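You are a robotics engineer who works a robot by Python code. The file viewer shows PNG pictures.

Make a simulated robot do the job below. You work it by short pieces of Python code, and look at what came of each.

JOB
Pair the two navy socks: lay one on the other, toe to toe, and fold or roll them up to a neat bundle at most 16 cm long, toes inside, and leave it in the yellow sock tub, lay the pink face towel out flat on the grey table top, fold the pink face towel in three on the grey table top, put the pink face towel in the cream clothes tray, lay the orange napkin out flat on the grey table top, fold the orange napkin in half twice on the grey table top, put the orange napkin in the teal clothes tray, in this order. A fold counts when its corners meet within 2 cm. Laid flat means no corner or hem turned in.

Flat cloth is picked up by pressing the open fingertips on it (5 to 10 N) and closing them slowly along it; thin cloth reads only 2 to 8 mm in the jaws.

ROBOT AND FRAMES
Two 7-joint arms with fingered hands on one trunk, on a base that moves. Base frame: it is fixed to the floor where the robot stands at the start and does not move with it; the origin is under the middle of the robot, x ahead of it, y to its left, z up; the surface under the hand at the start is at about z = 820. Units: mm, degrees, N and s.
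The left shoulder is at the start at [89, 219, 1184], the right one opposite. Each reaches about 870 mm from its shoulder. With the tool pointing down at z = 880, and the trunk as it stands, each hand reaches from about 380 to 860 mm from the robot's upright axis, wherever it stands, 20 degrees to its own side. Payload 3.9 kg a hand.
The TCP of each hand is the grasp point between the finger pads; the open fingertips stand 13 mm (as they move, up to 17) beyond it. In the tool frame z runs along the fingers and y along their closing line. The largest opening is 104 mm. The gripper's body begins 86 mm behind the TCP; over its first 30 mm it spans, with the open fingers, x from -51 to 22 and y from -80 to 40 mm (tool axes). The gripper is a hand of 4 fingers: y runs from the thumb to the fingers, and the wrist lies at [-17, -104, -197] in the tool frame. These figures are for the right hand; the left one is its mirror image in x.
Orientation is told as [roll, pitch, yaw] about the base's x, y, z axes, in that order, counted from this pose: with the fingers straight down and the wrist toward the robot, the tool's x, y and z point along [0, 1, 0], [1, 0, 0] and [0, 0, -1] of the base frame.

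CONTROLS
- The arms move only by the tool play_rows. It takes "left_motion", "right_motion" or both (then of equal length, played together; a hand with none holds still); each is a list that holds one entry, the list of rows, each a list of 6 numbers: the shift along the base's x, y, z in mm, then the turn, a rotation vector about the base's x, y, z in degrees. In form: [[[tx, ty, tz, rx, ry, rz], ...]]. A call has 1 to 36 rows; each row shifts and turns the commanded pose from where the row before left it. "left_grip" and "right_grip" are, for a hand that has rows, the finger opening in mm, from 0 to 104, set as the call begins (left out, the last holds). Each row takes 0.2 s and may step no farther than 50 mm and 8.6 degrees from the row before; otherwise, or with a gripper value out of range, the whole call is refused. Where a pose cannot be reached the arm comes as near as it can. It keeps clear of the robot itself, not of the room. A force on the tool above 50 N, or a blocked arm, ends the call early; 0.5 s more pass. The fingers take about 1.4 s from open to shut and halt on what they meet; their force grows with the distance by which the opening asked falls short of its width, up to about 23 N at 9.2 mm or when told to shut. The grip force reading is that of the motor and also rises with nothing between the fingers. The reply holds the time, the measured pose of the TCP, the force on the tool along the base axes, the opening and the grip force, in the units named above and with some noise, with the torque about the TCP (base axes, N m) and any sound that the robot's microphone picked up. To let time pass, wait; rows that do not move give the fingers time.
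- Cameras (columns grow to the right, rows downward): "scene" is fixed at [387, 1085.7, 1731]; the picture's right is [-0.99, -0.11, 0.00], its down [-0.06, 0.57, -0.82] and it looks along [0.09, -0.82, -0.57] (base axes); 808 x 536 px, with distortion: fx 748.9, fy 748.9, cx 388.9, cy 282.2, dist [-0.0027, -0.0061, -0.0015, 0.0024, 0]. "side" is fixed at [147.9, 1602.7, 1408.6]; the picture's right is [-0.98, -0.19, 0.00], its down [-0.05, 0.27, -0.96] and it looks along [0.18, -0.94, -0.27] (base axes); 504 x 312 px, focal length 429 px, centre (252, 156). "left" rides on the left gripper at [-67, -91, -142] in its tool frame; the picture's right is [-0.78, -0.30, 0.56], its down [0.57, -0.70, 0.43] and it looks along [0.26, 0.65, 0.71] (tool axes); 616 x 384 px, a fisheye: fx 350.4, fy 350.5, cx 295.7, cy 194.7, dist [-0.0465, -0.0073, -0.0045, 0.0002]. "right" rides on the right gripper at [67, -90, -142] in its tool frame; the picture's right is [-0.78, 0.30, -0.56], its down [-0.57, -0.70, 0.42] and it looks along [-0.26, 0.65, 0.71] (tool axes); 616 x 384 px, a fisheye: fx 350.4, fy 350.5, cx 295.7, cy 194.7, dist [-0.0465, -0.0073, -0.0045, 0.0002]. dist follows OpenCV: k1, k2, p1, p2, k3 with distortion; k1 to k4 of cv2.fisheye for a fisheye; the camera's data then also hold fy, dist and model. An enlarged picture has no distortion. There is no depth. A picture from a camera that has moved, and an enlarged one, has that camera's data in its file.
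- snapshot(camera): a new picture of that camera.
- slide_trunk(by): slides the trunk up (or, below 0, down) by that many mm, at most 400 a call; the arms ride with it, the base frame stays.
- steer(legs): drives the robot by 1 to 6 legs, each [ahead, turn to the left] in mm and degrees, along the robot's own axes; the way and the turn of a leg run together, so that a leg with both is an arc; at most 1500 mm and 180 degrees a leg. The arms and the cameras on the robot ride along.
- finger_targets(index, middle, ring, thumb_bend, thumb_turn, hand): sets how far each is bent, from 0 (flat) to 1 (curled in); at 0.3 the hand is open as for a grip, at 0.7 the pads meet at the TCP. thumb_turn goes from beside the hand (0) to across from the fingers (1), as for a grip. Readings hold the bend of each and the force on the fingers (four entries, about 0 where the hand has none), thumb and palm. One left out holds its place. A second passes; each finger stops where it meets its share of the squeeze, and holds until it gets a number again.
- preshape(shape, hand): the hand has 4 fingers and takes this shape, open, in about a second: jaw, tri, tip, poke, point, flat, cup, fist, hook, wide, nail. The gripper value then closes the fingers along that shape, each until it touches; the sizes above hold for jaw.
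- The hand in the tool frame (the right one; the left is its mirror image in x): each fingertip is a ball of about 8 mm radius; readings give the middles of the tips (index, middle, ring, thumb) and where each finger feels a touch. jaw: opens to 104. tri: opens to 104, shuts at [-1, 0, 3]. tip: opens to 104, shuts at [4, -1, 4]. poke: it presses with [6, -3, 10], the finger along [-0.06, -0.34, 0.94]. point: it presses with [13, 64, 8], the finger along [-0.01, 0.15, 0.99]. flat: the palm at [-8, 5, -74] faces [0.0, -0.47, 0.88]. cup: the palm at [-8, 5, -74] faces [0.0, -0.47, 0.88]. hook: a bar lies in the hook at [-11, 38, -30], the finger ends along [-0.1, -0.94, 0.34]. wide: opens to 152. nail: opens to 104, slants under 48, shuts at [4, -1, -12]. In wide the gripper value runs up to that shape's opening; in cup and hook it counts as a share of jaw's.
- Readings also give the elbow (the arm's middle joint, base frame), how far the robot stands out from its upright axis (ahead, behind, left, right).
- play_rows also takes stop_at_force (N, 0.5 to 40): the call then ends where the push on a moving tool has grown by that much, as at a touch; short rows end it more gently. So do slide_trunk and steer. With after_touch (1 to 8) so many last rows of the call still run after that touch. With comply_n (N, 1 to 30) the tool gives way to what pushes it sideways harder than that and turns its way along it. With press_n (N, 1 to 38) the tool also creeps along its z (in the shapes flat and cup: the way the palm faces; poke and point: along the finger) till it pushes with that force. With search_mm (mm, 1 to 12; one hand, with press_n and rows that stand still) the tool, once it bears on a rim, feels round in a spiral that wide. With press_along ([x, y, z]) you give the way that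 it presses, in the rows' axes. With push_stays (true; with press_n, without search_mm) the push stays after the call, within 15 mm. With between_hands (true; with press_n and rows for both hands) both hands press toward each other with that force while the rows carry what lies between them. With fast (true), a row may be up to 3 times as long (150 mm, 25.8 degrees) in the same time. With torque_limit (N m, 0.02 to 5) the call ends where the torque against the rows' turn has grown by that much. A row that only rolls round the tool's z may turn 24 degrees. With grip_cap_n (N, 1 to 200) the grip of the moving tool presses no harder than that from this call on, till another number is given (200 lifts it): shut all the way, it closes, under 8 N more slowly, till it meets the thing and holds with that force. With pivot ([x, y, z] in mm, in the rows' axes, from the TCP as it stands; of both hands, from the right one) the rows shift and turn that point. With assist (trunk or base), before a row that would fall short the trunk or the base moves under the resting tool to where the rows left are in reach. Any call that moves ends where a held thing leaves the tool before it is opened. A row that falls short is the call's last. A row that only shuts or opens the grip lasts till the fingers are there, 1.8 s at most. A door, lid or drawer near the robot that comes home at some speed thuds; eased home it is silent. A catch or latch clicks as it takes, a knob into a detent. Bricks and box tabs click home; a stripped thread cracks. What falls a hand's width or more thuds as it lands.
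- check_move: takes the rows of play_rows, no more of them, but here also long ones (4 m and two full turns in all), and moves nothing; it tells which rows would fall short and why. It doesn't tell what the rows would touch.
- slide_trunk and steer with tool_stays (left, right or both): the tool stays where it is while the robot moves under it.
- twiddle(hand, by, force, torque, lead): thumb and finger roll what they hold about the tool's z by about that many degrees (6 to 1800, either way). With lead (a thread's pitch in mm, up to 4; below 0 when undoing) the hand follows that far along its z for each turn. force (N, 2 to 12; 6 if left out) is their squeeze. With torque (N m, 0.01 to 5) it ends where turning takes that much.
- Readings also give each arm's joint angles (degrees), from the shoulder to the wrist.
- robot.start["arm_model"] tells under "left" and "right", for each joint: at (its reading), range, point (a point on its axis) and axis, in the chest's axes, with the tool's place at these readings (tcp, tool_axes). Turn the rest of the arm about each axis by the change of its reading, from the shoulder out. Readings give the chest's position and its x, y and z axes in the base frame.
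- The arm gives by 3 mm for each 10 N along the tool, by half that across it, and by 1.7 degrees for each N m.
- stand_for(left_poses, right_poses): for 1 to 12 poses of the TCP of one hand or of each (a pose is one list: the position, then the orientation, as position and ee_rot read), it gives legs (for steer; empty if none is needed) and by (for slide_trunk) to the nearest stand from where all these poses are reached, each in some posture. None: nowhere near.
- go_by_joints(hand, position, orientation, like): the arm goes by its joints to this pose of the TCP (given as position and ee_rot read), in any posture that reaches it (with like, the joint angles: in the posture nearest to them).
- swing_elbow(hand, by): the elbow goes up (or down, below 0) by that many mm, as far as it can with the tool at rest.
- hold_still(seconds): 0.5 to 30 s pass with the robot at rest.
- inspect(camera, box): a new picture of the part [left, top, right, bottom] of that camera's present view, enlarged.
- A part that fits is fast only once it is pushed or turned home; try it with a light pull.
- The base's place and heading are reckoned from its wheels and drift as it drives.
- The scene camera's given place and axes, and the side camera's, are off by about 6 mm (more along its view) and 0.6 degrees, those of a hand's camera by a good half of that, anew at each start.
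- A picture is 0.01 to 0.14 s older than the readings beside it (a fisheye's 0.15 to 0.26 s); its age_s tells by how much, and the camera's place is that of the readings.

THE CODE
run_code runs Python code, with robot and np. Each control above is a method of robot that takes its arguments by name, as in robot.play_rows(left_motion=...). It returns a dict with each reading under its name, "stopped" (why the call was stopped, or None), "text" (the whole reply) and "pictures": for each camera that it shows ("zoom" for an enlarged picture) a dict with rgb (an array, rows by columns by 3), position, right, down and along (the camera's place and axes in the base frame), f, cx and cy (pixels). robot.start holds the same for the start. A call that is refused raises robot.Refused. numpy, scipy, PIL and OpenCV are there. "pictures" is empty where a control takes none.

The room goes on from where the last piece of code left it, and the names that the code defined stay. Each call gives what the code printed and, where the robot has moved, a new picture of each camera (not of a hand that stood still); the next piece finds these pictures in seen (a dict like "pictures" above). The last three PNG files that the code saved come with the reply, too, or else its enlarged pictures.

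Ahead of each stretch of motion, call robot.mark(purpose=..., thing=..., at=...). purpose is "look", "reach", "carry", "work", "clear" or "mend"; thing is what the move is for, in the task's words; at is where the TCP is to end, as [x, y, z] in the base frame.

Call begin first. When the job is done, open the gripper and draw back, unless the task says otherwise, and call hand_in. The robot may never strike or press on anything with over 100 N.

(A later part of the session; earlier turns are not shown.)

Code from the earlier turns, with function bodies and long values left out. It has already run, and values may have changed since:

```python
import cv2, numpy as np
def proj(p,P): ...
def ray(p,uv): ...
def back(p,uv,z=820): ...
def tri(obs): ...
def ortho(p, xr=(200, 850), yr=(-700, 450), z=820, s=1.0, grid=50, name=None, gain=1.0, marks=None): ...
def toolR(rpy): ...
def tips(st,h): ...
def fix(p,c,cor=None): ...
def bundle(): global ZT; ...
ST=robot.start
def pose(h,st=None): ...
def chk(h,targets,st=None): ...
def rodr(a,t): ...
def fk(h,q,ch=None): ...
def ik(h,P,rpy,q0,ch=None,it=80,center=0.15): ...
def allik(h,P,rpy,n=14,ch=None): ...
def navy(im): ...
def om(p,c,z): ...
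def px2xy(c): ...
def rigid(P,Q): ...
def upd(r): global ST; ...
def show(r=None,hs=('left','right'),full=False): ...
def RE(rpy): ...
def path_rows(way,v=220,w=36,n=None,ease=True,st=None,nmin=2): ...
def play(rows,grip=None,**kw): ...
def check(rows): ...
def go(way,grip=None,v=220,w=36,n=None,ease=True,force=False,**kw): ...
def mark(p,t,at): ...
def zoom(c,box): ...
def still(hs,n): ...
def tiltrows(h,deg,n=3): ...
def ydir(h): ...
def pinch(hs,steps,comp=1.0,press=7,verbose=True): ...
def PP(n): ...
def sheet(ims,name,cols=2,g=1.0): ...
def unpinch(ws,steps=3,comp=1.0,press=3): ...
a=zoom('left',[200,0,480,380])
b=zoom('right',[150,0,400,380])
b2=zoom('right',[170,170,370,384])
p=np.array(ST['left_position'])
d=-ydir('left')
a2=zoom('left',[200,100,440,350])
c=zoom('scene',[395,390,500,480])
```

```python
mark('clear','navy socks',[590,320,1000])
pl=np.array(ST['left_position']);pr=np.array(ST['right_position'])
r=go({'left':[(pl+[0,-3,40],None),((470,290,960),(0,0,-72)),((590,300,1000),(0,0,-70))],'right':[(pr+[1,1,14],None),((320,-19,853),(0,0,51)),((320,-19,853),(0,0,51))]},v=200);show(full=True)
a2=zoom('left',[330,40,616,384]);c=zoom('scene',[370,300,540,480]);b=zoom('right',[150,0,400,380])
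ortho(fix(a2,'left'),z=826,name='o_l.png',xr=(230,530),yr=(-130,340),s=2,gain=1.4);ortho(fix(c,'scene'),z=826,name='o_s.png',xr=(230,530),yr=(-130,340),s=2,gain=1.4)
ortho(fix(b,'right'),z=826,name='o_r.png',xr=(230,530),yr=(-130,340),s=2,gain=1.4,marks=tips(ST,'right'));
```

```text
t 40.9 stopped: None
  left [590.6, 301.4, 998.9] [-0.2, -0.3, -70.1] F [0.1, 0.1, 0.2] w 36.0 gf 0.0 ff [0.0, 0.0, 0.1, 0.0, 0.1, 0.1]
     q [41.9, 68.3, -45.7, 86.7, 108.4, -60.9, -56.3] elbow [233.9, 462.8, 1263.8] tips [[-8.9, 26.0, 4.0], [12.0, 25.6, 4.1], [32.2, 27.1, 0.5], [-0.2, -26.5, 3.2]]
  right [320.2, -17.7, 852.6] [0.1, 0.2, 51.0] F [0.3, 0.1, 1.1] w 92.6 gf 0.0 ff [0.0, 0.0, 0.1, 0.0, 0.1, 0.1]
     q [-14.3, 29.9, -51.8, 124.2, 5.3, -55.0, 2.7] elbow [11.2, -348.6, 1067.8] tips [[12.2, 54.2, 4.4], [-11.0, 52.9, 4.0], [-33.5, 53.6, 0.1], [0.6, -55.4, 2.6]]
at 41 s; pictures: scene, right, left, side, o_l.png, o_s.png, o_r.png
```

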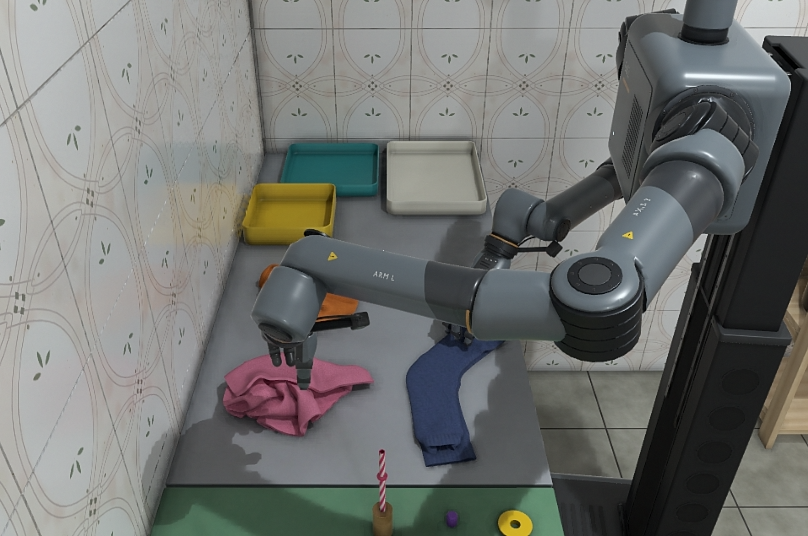

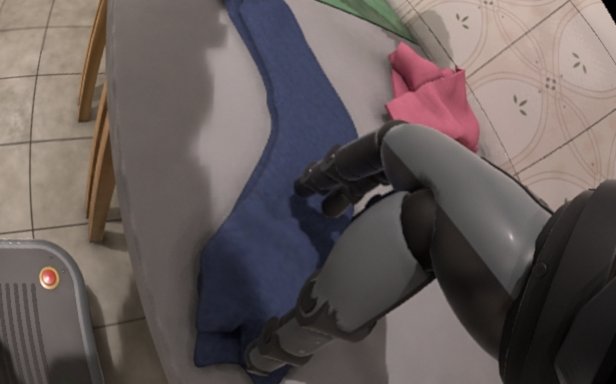

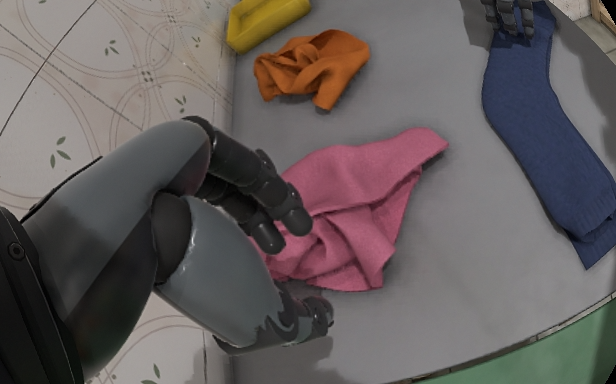

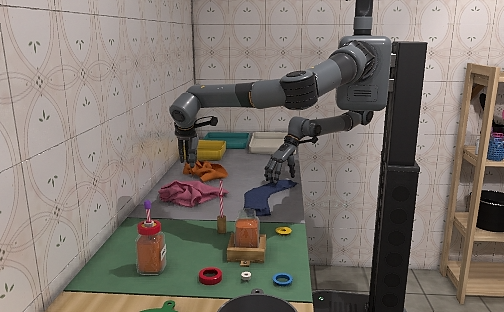

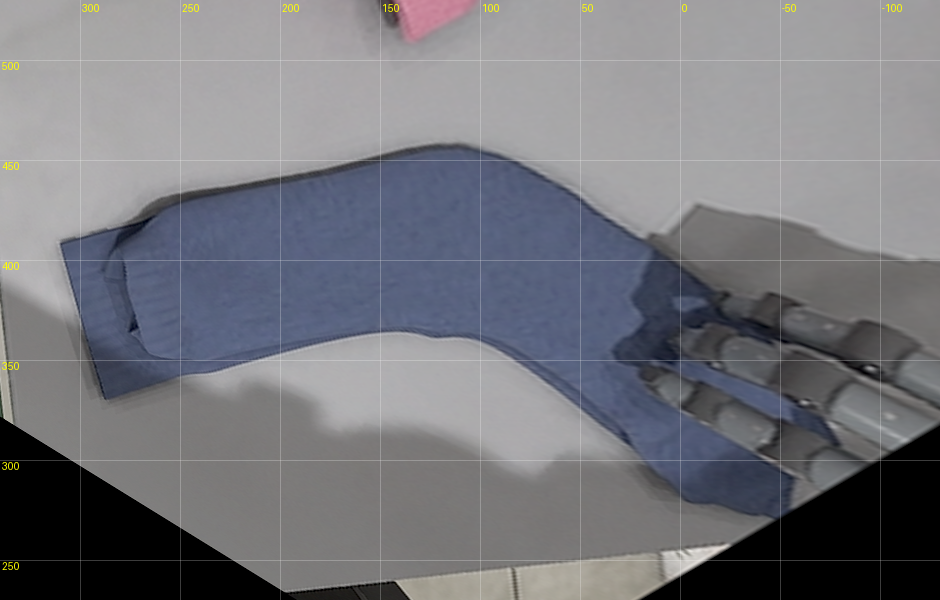

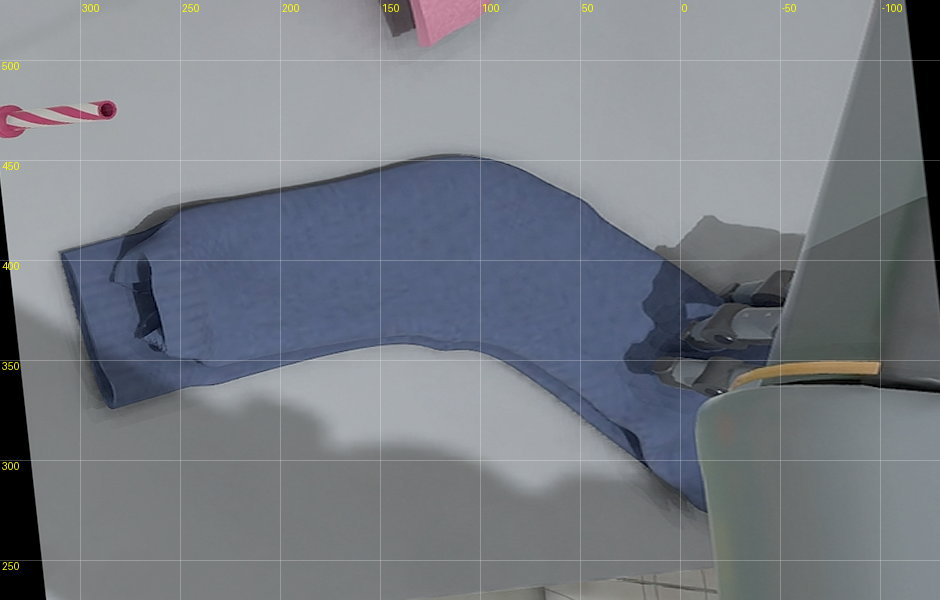

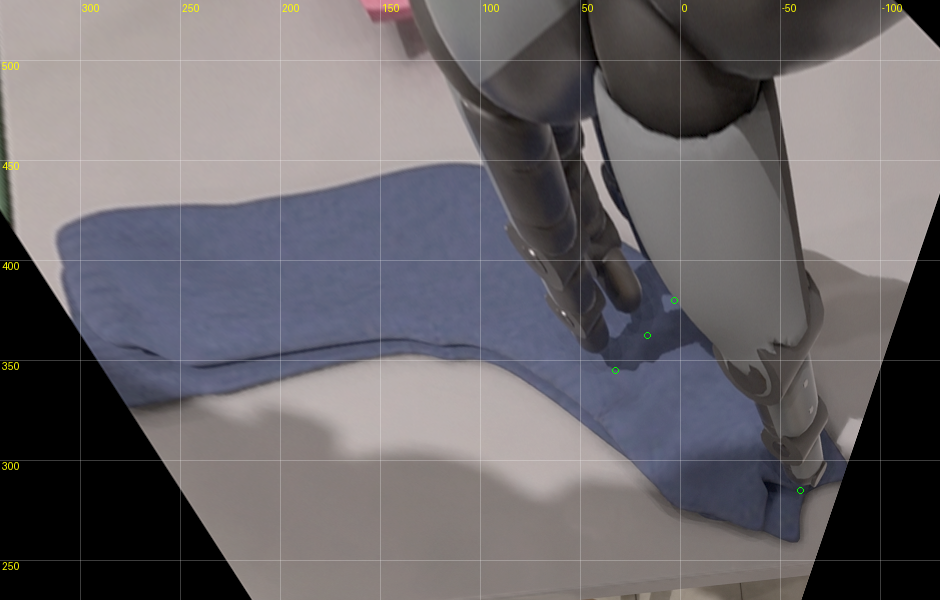

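```python
mark('reach','navy socks',[321,-16,836])
r=go({'right':[((321,-16,843),(0,0,51))]},grip={'right':62},n=3)
r=play(still(('right',),4),press_n=8);show(hs=('right',),full=True);print(tips(ST,'right'))
zs=[zoom('right',[170,130,400,360])['rgb']]
mark('work','navy socks',[337,4,835])
for s in (44,26,0):
    pinch(('right',),[s],comp=1.0,press=8);zs.append(zoom('right',[170,130,400,360])['rgb'])
sheet(zs,'a.png',g=1.5);show(hs=('right',),full=True)
```

```text
t 42.9 stopped: None
  right [321.3, -15.2, 835.1] [0.0, -0.4, 51.2] F [-0.3, -0.6, 7.5] w 62.1 gf 0.1 ff [0.0, 0.0, 0.1, 0.0, 0.0, 0.1]
     q [-14.1, 29.1, -52.1, 120.5, 5.0, -51.5, 2.4] elbow [12.3, -340.7, 1067.1] tips [[9.4, 38.3, 3.5], [-11.2, 38.3, 3.8], [-33.1, 38.7, -0.3], [0.2, -39.5, 2.9]]
[[338.   20.6 831.9]
 [354.    7.7 831.6]
 [371.3  -5.8 835.7]
 [296.4 -45.8 831.9]]
t 43.8 stopped: None
  right [328.0, -8.3, 834.6] [0.0, -0.5, 51.3] F [-1.1, 0.2, 8.5] w 47.5 gf 10.9 ff [0.1, 0.1, 0.0, 0.1, 0.1, 0.0]
t 44.8 stopped: None
  right [332.9, -0.2, 833.2] [0.0, -0.4, 51.2] F [-0.1, -0.6, 7.0] w 19.1 gf 4.4 ff [0.1, 0.0, 0.1, 0.1, 0.0, 0.1]
t 46.2 stopped: None
  right [339.6, 6.0, 834.3] [-0.1, -0.4, 51.2] F [-0.2, -2.1, 9.2] w 6.6 gf 22.8 ff [0.1, 0.0, 0.0, 0.1, 0.0, 0.1]
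t 46.2 stopped: None
  right [339.6, 6.0, 834.3] [-0.1, -0.4, 51.2] F [-0.2, -2.1, 9.2] w 6.6 gf 22.8 ff [0.1, 0.0, 0.0, 0.1, 0.0, 0.1]
     q [-10.5, 25.1, -52.9, 116.9, 4.8, -53.1, 3.0] elbow [30.5, -323.6, 1054.7] tips [[6.5, 8.1, 2.2], [-10.3, 9.1, 3.3], [-30.2, 5.0, 0.8], [0.4, -11.4, 0.6]]
at 46 s; pictures: scene, right, side, a.png
```

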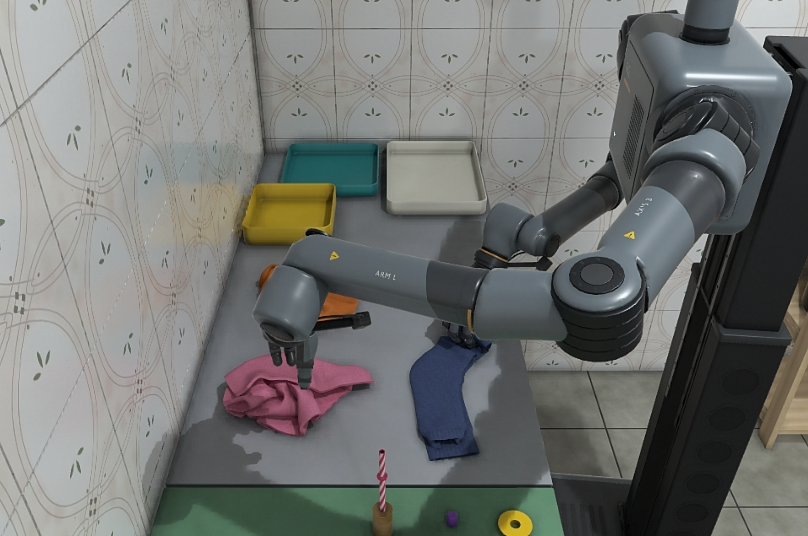

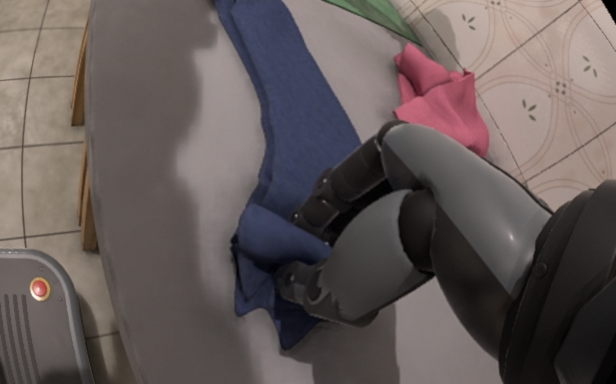

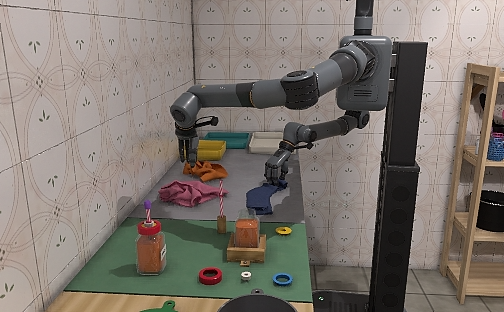

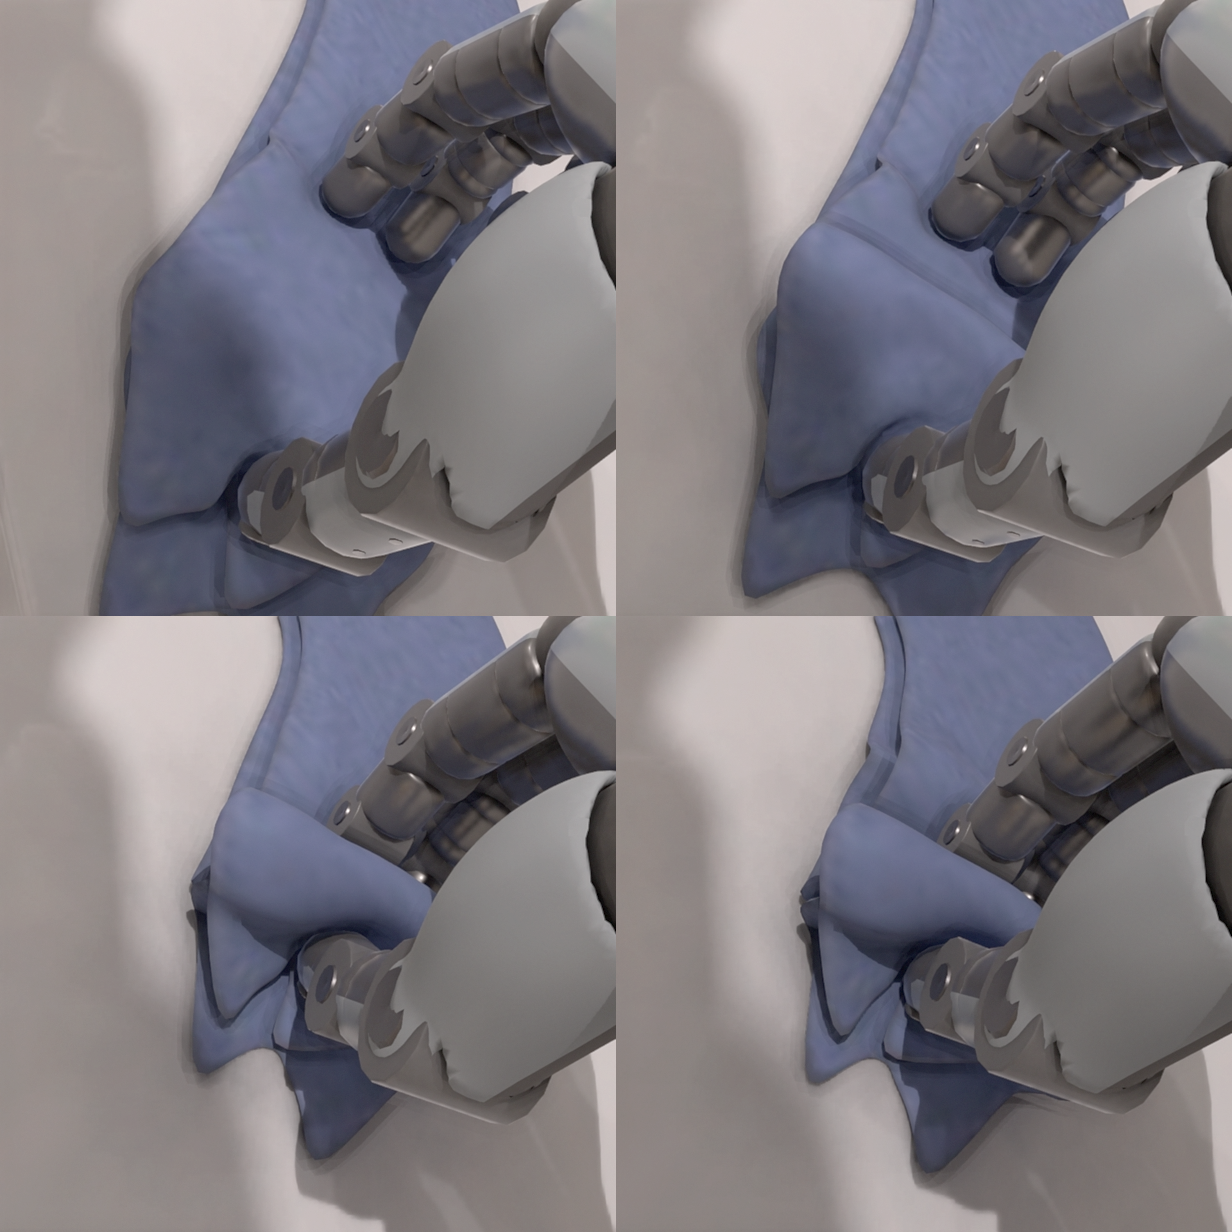

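```python
def look(xr=(230,530),yr=(-130,340),z=826,s=2,sb=[370,300,540,480],lb=[330,40,616,384],g=1.4,marks=None):
    c=zoom('scene',sb);a=zoom('left',lb)
    ortho(fix(a,'left'),z=z,name='o_l.png',xr=xr,yr=yr,s=s,gain=g,marks=marks);ortho(fix(c,'scene'),z=z,name='o_s.png',xr=xr,yr=yr,s=s,gain=g,marks=marks)
    return a,c
mark('work','navy socks',[385,132,852])
r=go({'right':[((347,17,858),(0,0,54)),((370,52,890),(0,0,66))]},v=80);show(hs=('right',),full=True)
a,c=look();d=zoom('side',[220,150,310,220]);b=zoom('right',[170,100,400,360]);e=zoom('left',[450,0,600,130])
sheet([e['rgb'],b['rgb'],d['rgb']],'a.png',g=1.4)
```

```text
t 48.1 stopped: None
  right [367.8, 51.2, 886.6] [0.0, 0.4, 66.0] F [-0.2, 0.0, 0.1] w 1.8 gf 23.2 ff [0.1, 0.0, 0.0, 0.1, 0.0, 0.0]
     q [5.1, 23.2, -54.6, 117.7, 20.9, -64.2, -5.6] elbow [113.9, -315.4, 1050.7] tips [[7.2, 8.5, 4.4], [-11.9, 7.8, 3.1], [-30.3, 1.9, 0.8], [0.4, -10.9, 2.3]]
at 48 s; pictures: scene, right, side, o_l.png, o_s.png, a.png
```

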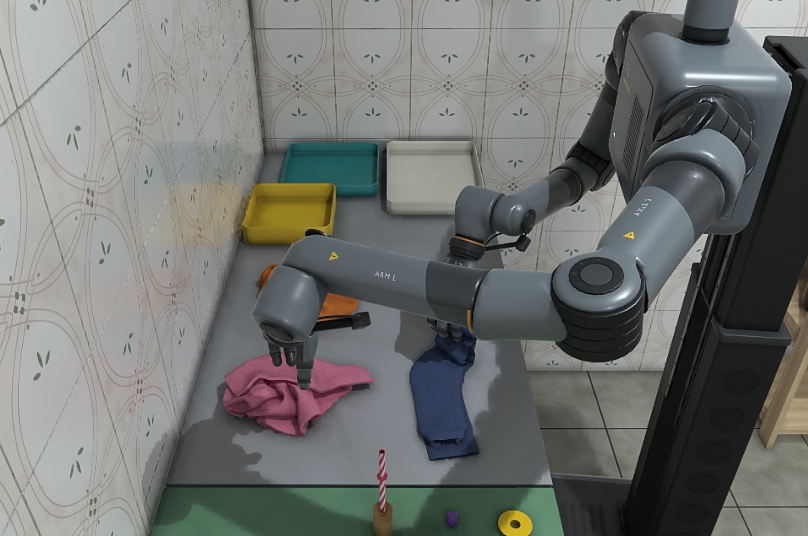

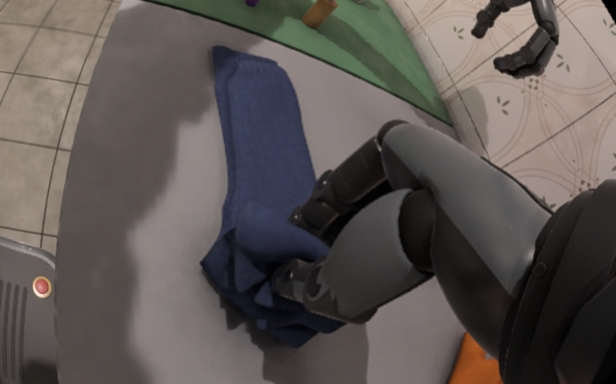

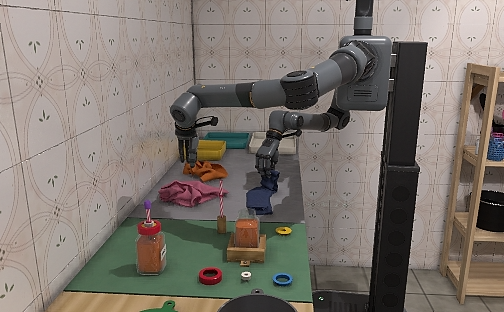

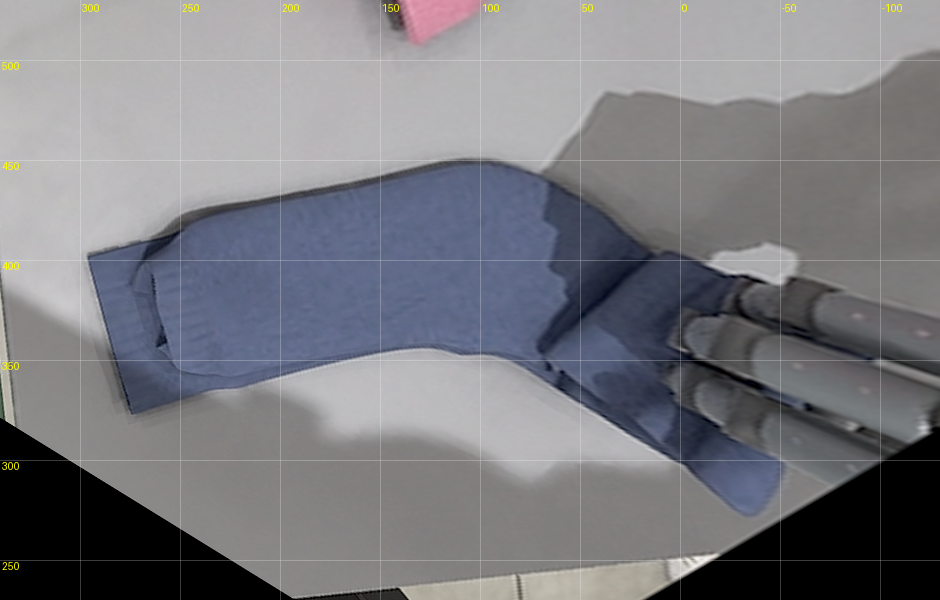

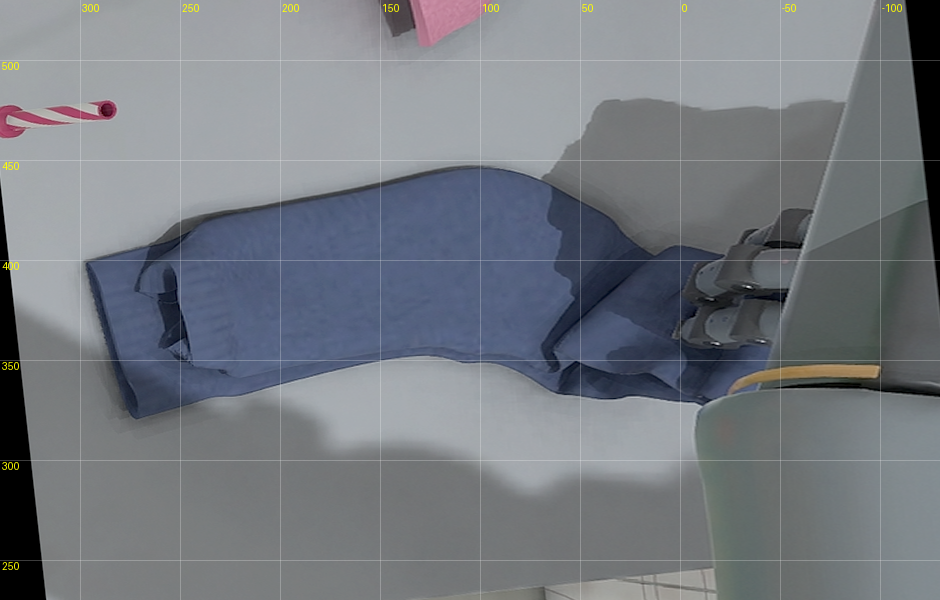

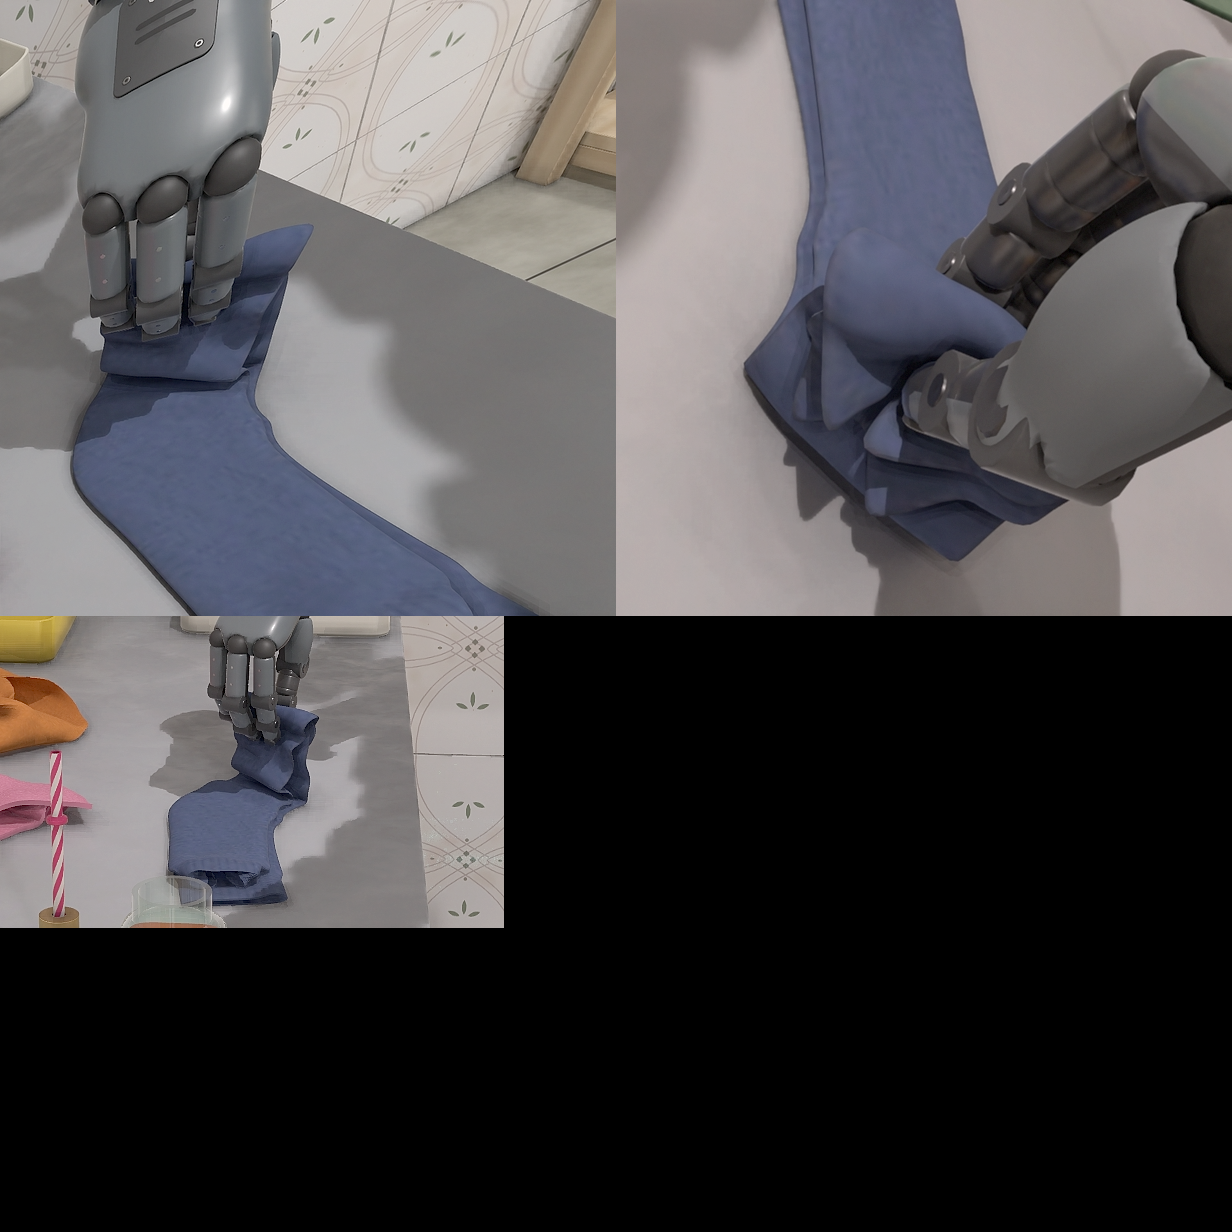

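```python
mark('work','navy socks',[384,136,850])
r=go({'right':[((378,78,897),(0,8,77)),((383,114,880),(0,20,86)),((384,136,851),(0,28,90))]},v=80);show(hs=('right',),full=True)
a,c=look();d=zoom('side',[220,150,310,220]);b=zoom('right',[170,100,400,360]);e=zoom('left',[450,30,616,230])
sheet([e['rgb'],b['rgb'],d['rgb']],'a.png',g=1.4)
```

```text
t 50.6 stopped: None
  right [383.7, 134.9, 849.5] [0.0, 27.9, 89.8] F [0.2, 0.1, 0.2] w 2.0 gf 22.5 ff [0.1, 0.1, 0.1, 0.1, 0.0, 0.0]
     q [36.6, 1.3, -69.3, 81.5, 35.9, -81.7, -12.2] elbow [252.1, -183.4, 1095.7] tips [[7.2, 8.5, 4.4], [-10.8, 6.5, 3.8], [-28.5, 1.7, 0.4], [2.0, -10.7, 0.9]]
at 52 s; pictures: scene, right, side, o_l.png, o_s.png, a.png
```

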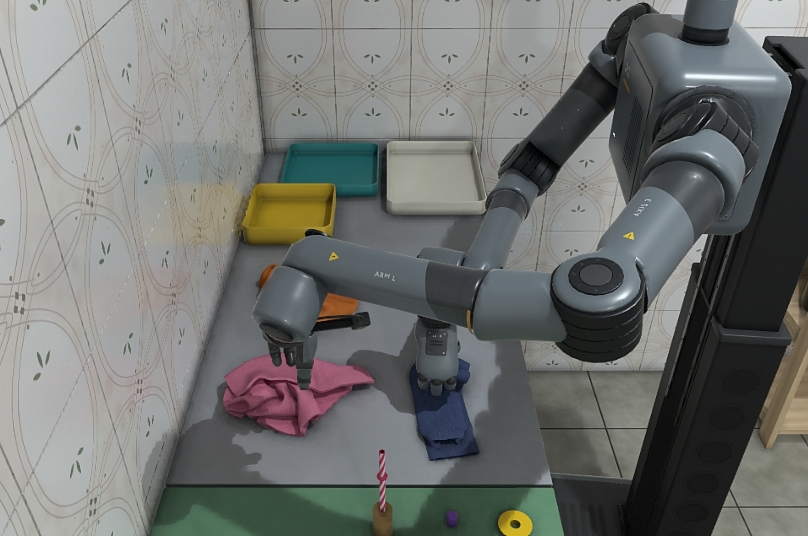

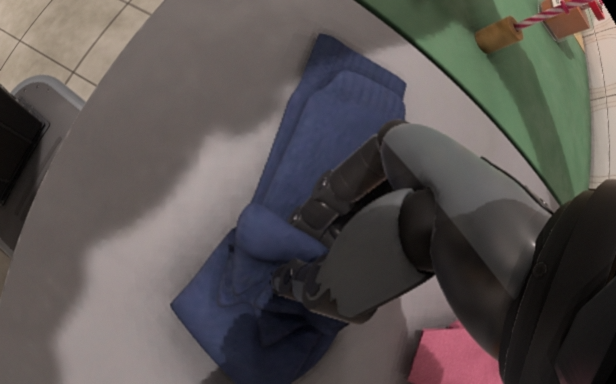

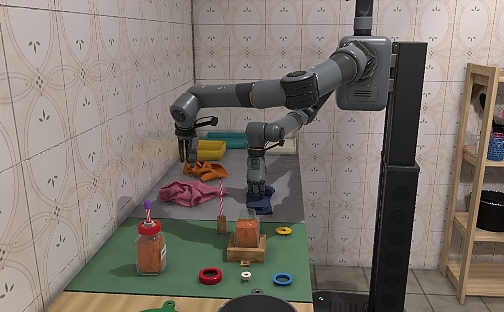

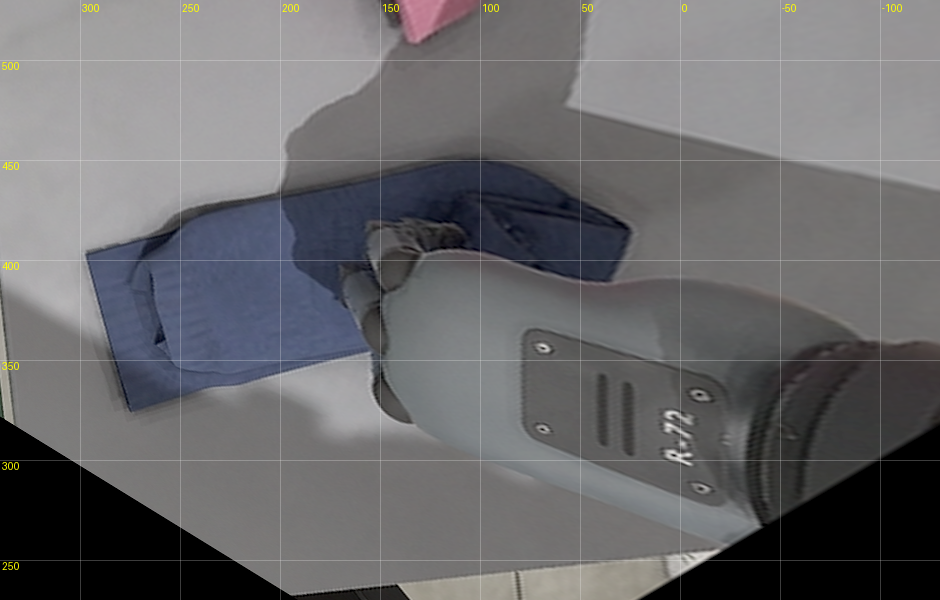

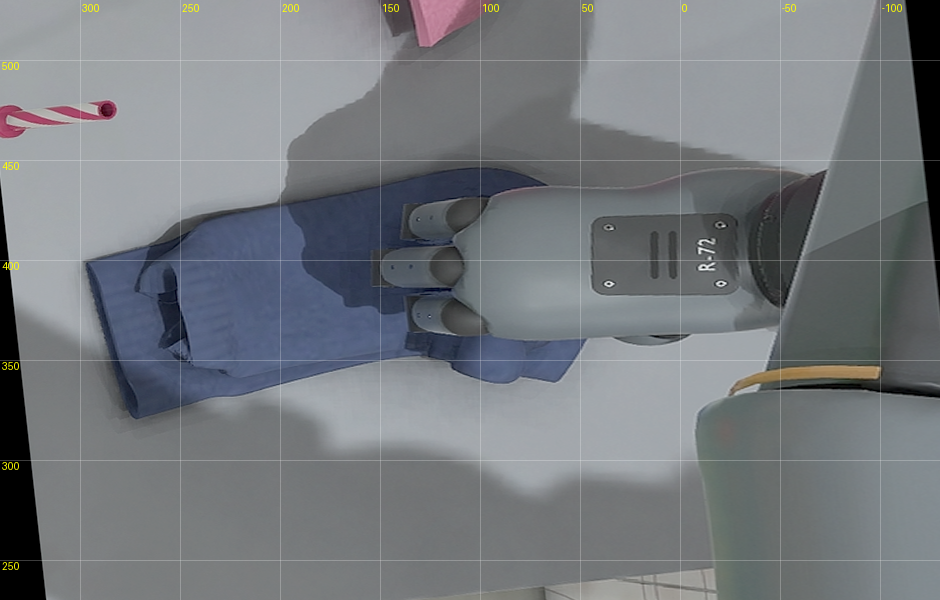

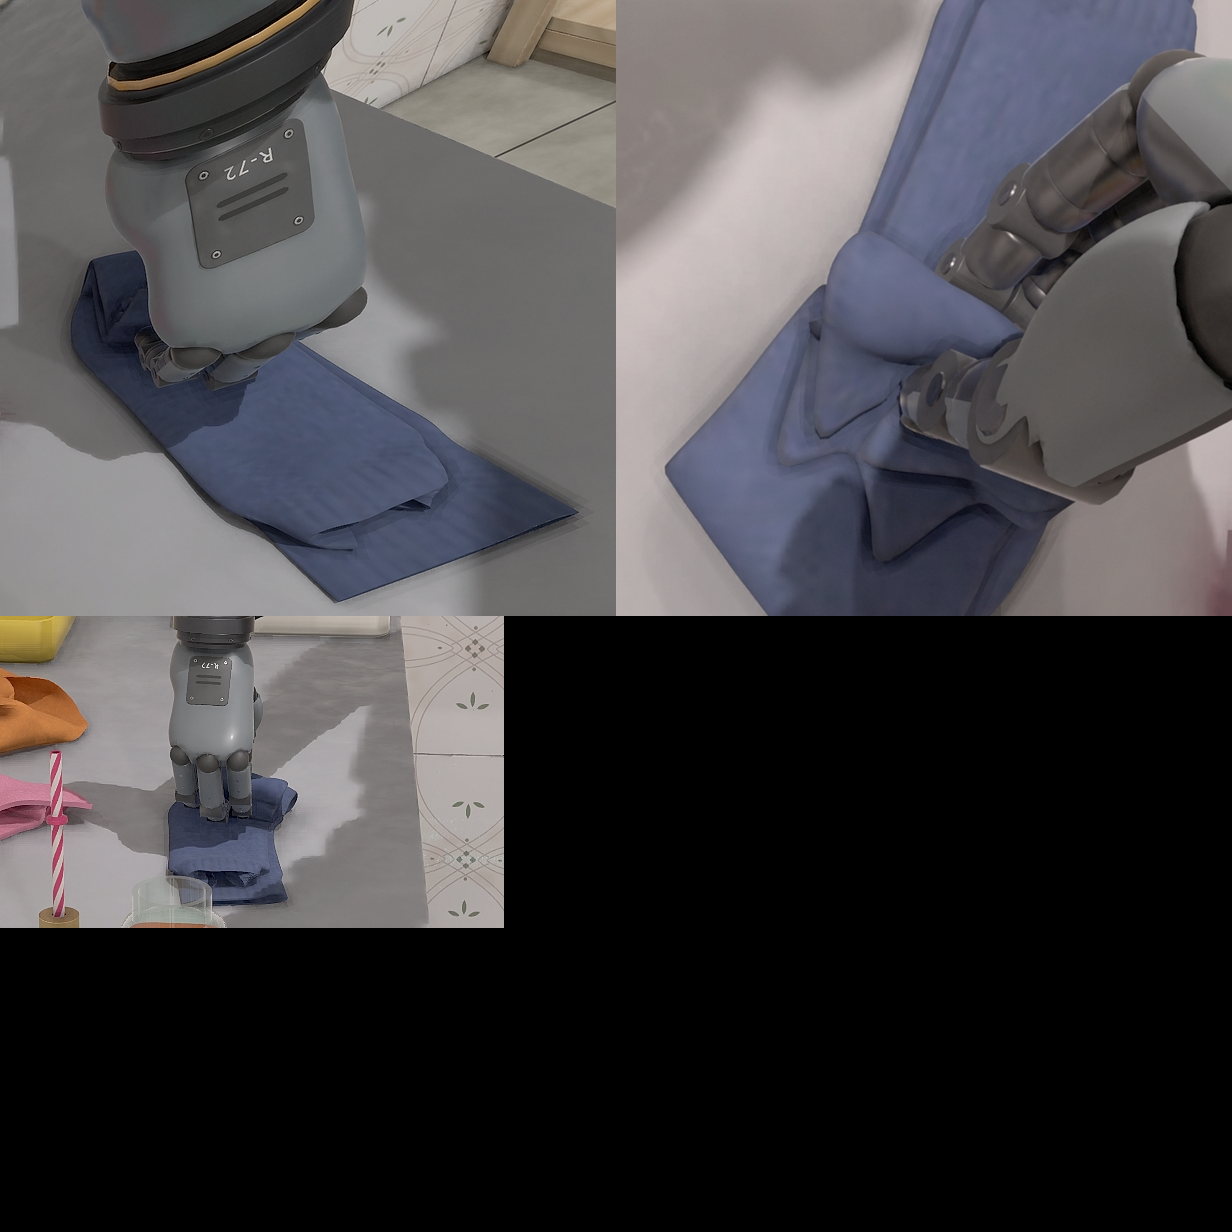

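```python
r=go({'right':[((390,145,846),(0,30,91))]},n=3)
mark('reach','navy socks',[383,58,880])
r=go({'right':[((390,156,853),(0,30,91)),((389,152,880),(0,22,88)),((384,62,885),(0,-3,72))]},grip={'right':42},v=110);show(hs=('right',),full=True)
a,c=look(z=832);d=zoom('side',[220,150,310,220]);b=zoom('right',[130,40,400,360]);e=zoom('left',[450,30,616,230])
sheet([e['rgb'],b['rgb'],d['rgb']],'a.png',g=1.4)
```

```text
t 57.6 stopped: None
  right [383.6, 61.3, 885.3] [-0.1, -3.1, 72.3] F [-0.4, 0.4, 1.0] w 42.0 gf 0.1 ff [0.1, 0.1, 0.0, 0.0, 0.0, 0.1]
     q [15.9, 30.7, -60.2, 115.6, 31.4, -54.7, -4.6] elbow [167.5, -345.8, 1080.9] tips [[9.3, 29.7, 3.7], [-11.0, 28.9, 3.0], [-32.3, 29.6, -0.6], [0.1, -29.8, 3.9]]
at 58 s; pictures: scene, right, side, o_l.png, o_s.png, a.png
```

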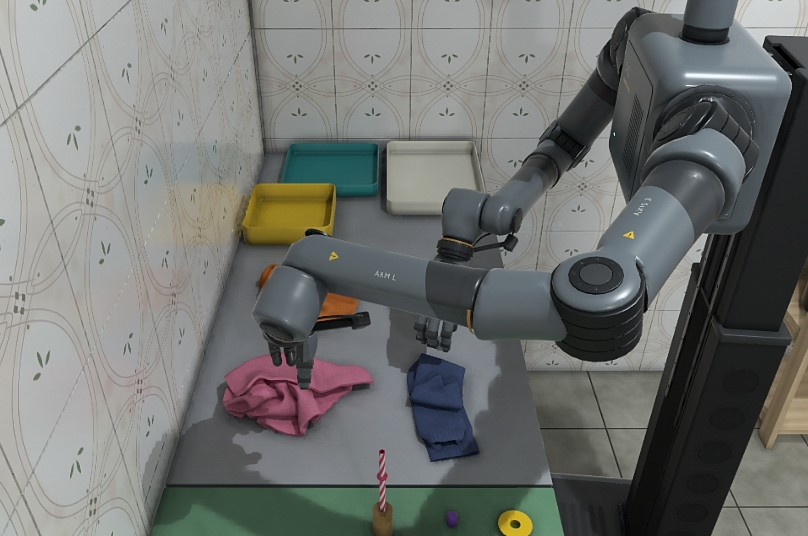

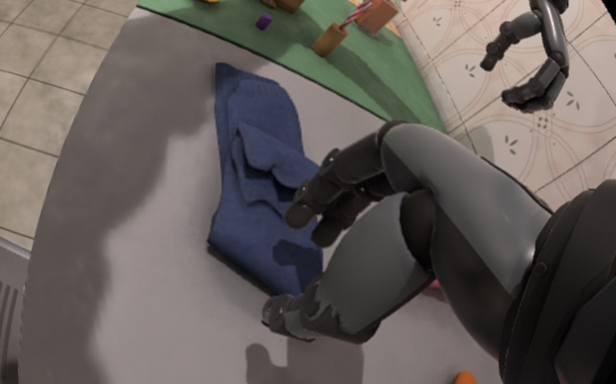

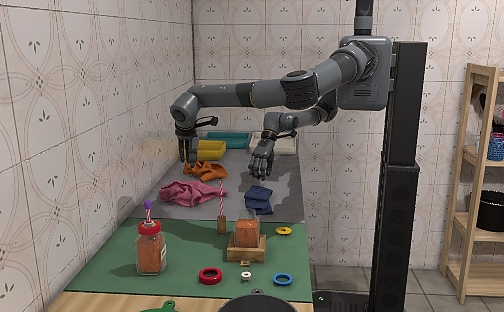

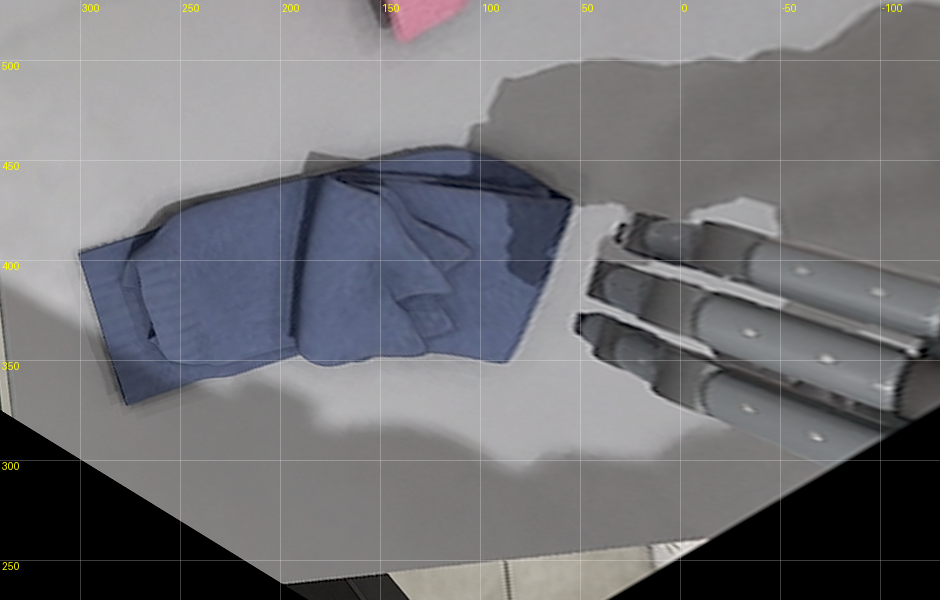

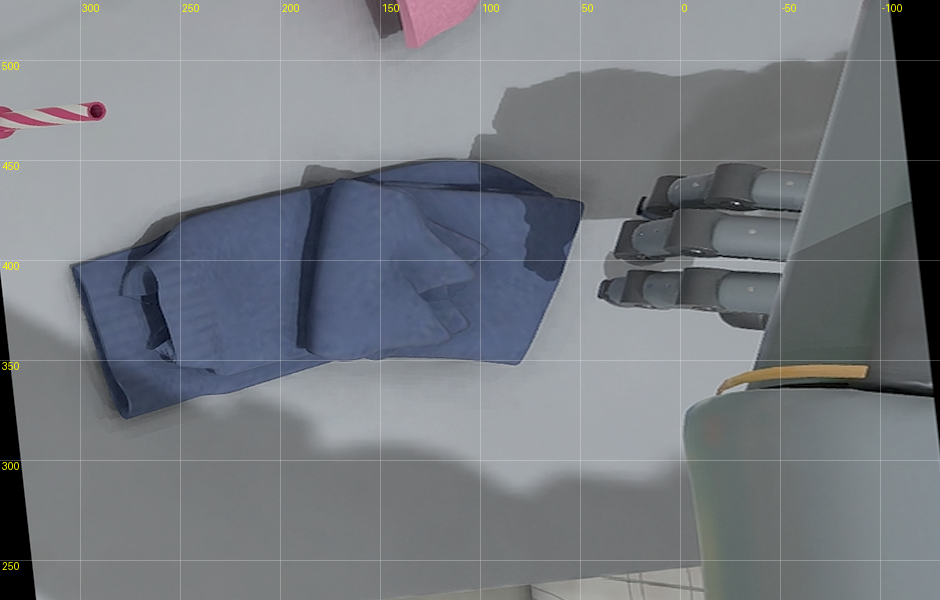

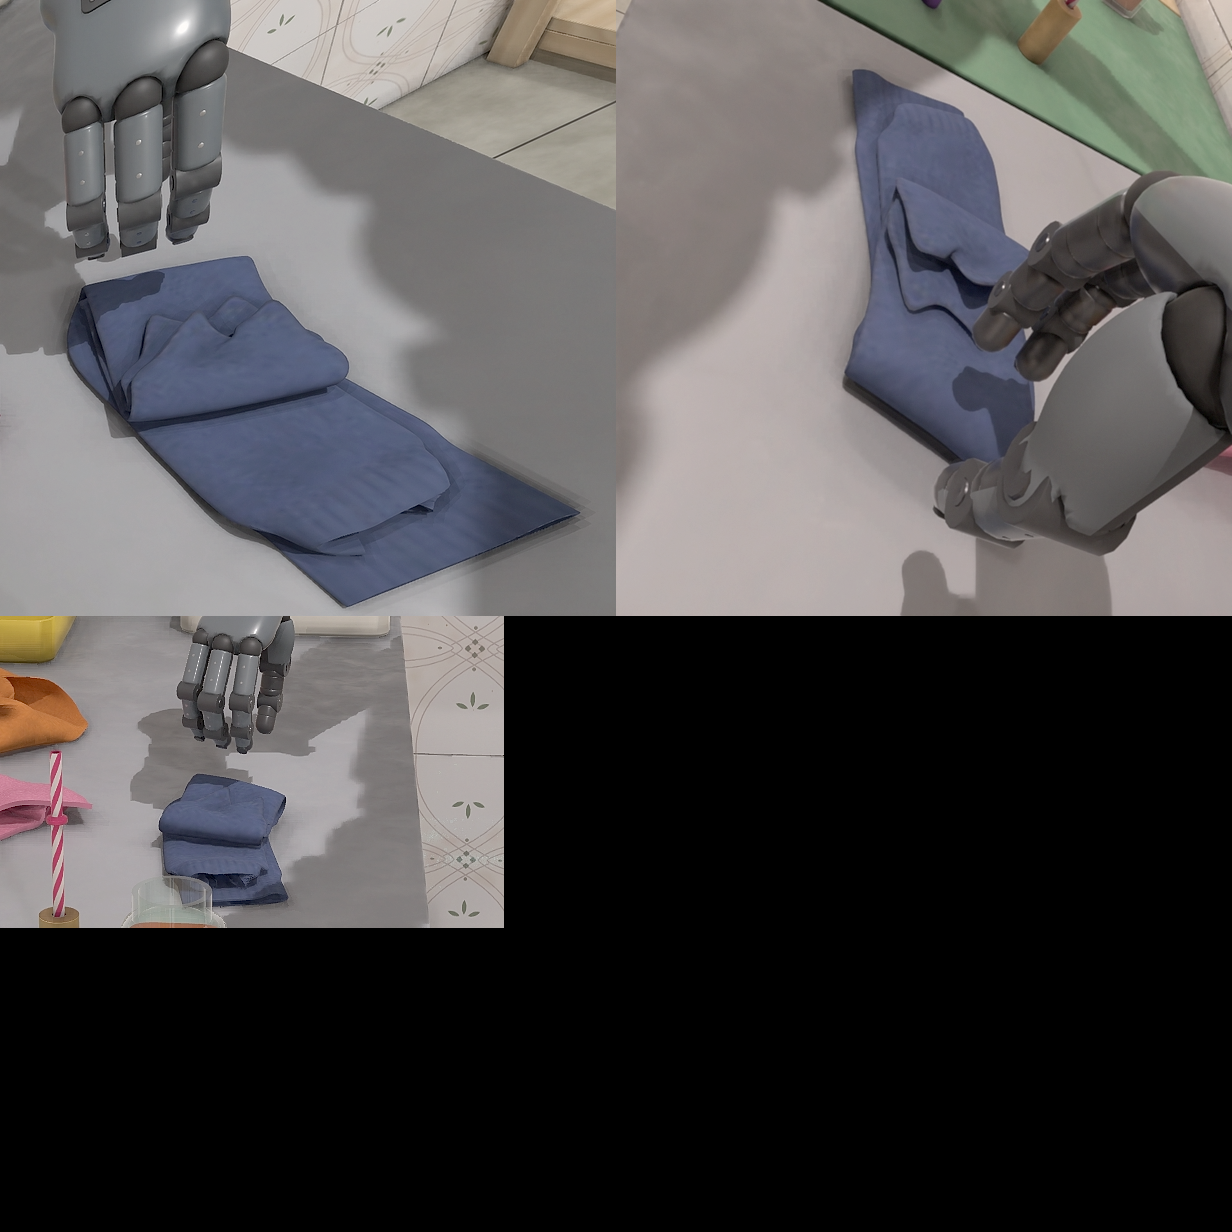

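```python
mark('reach','navy socks',[388,81,836])
r=upd(robot.slide_trunk(by=-100,tool_stays='both'))
r=go({'right':[((387,76,862),(0,-7,69)),((388,80,846),(0,-7,68))]},grip={'right':34},n=4)
r=play(still(('right',),4),press_n=6);show(hs=('right',),full=True);print(tips(ST,'right'),r.get('right_touch'))
b=zoom('right',[150,100,400,360]);e=zoom('left',[450,30,616,230])
sheet([e['rgb'],b['rgb']],'a.png',g=1.4)
```

```text
t 62.1 stopped: None
  right [388.6, 80.6, 837.6] [-0.1, -6.9, 68.2] F [1.5, -0.7, 2.2] w 31.9 gf 0.1 ff [0.0, 0.1, 0.0, 0.0, 0.0, 0.1]
     q [16.1, 29.2, -58.7, 120.8, 27.3, -57.2, 2.5] elbow [169.3, -333.5, 978.6] tips [[9.3, 25.3, 3.4], [-11.0, 24.0, 3.7], [-31.9, 25.3, 0.5], [0.1, -26.3, 2.7]]
[[389.5 107.8 837.2]
 [407.8  99.  836.8]
 [427.6  92.1 840.2]
 [378.9  56.7 831.8]] None
at 62 s; pictures: scene, right, side, a.png
```

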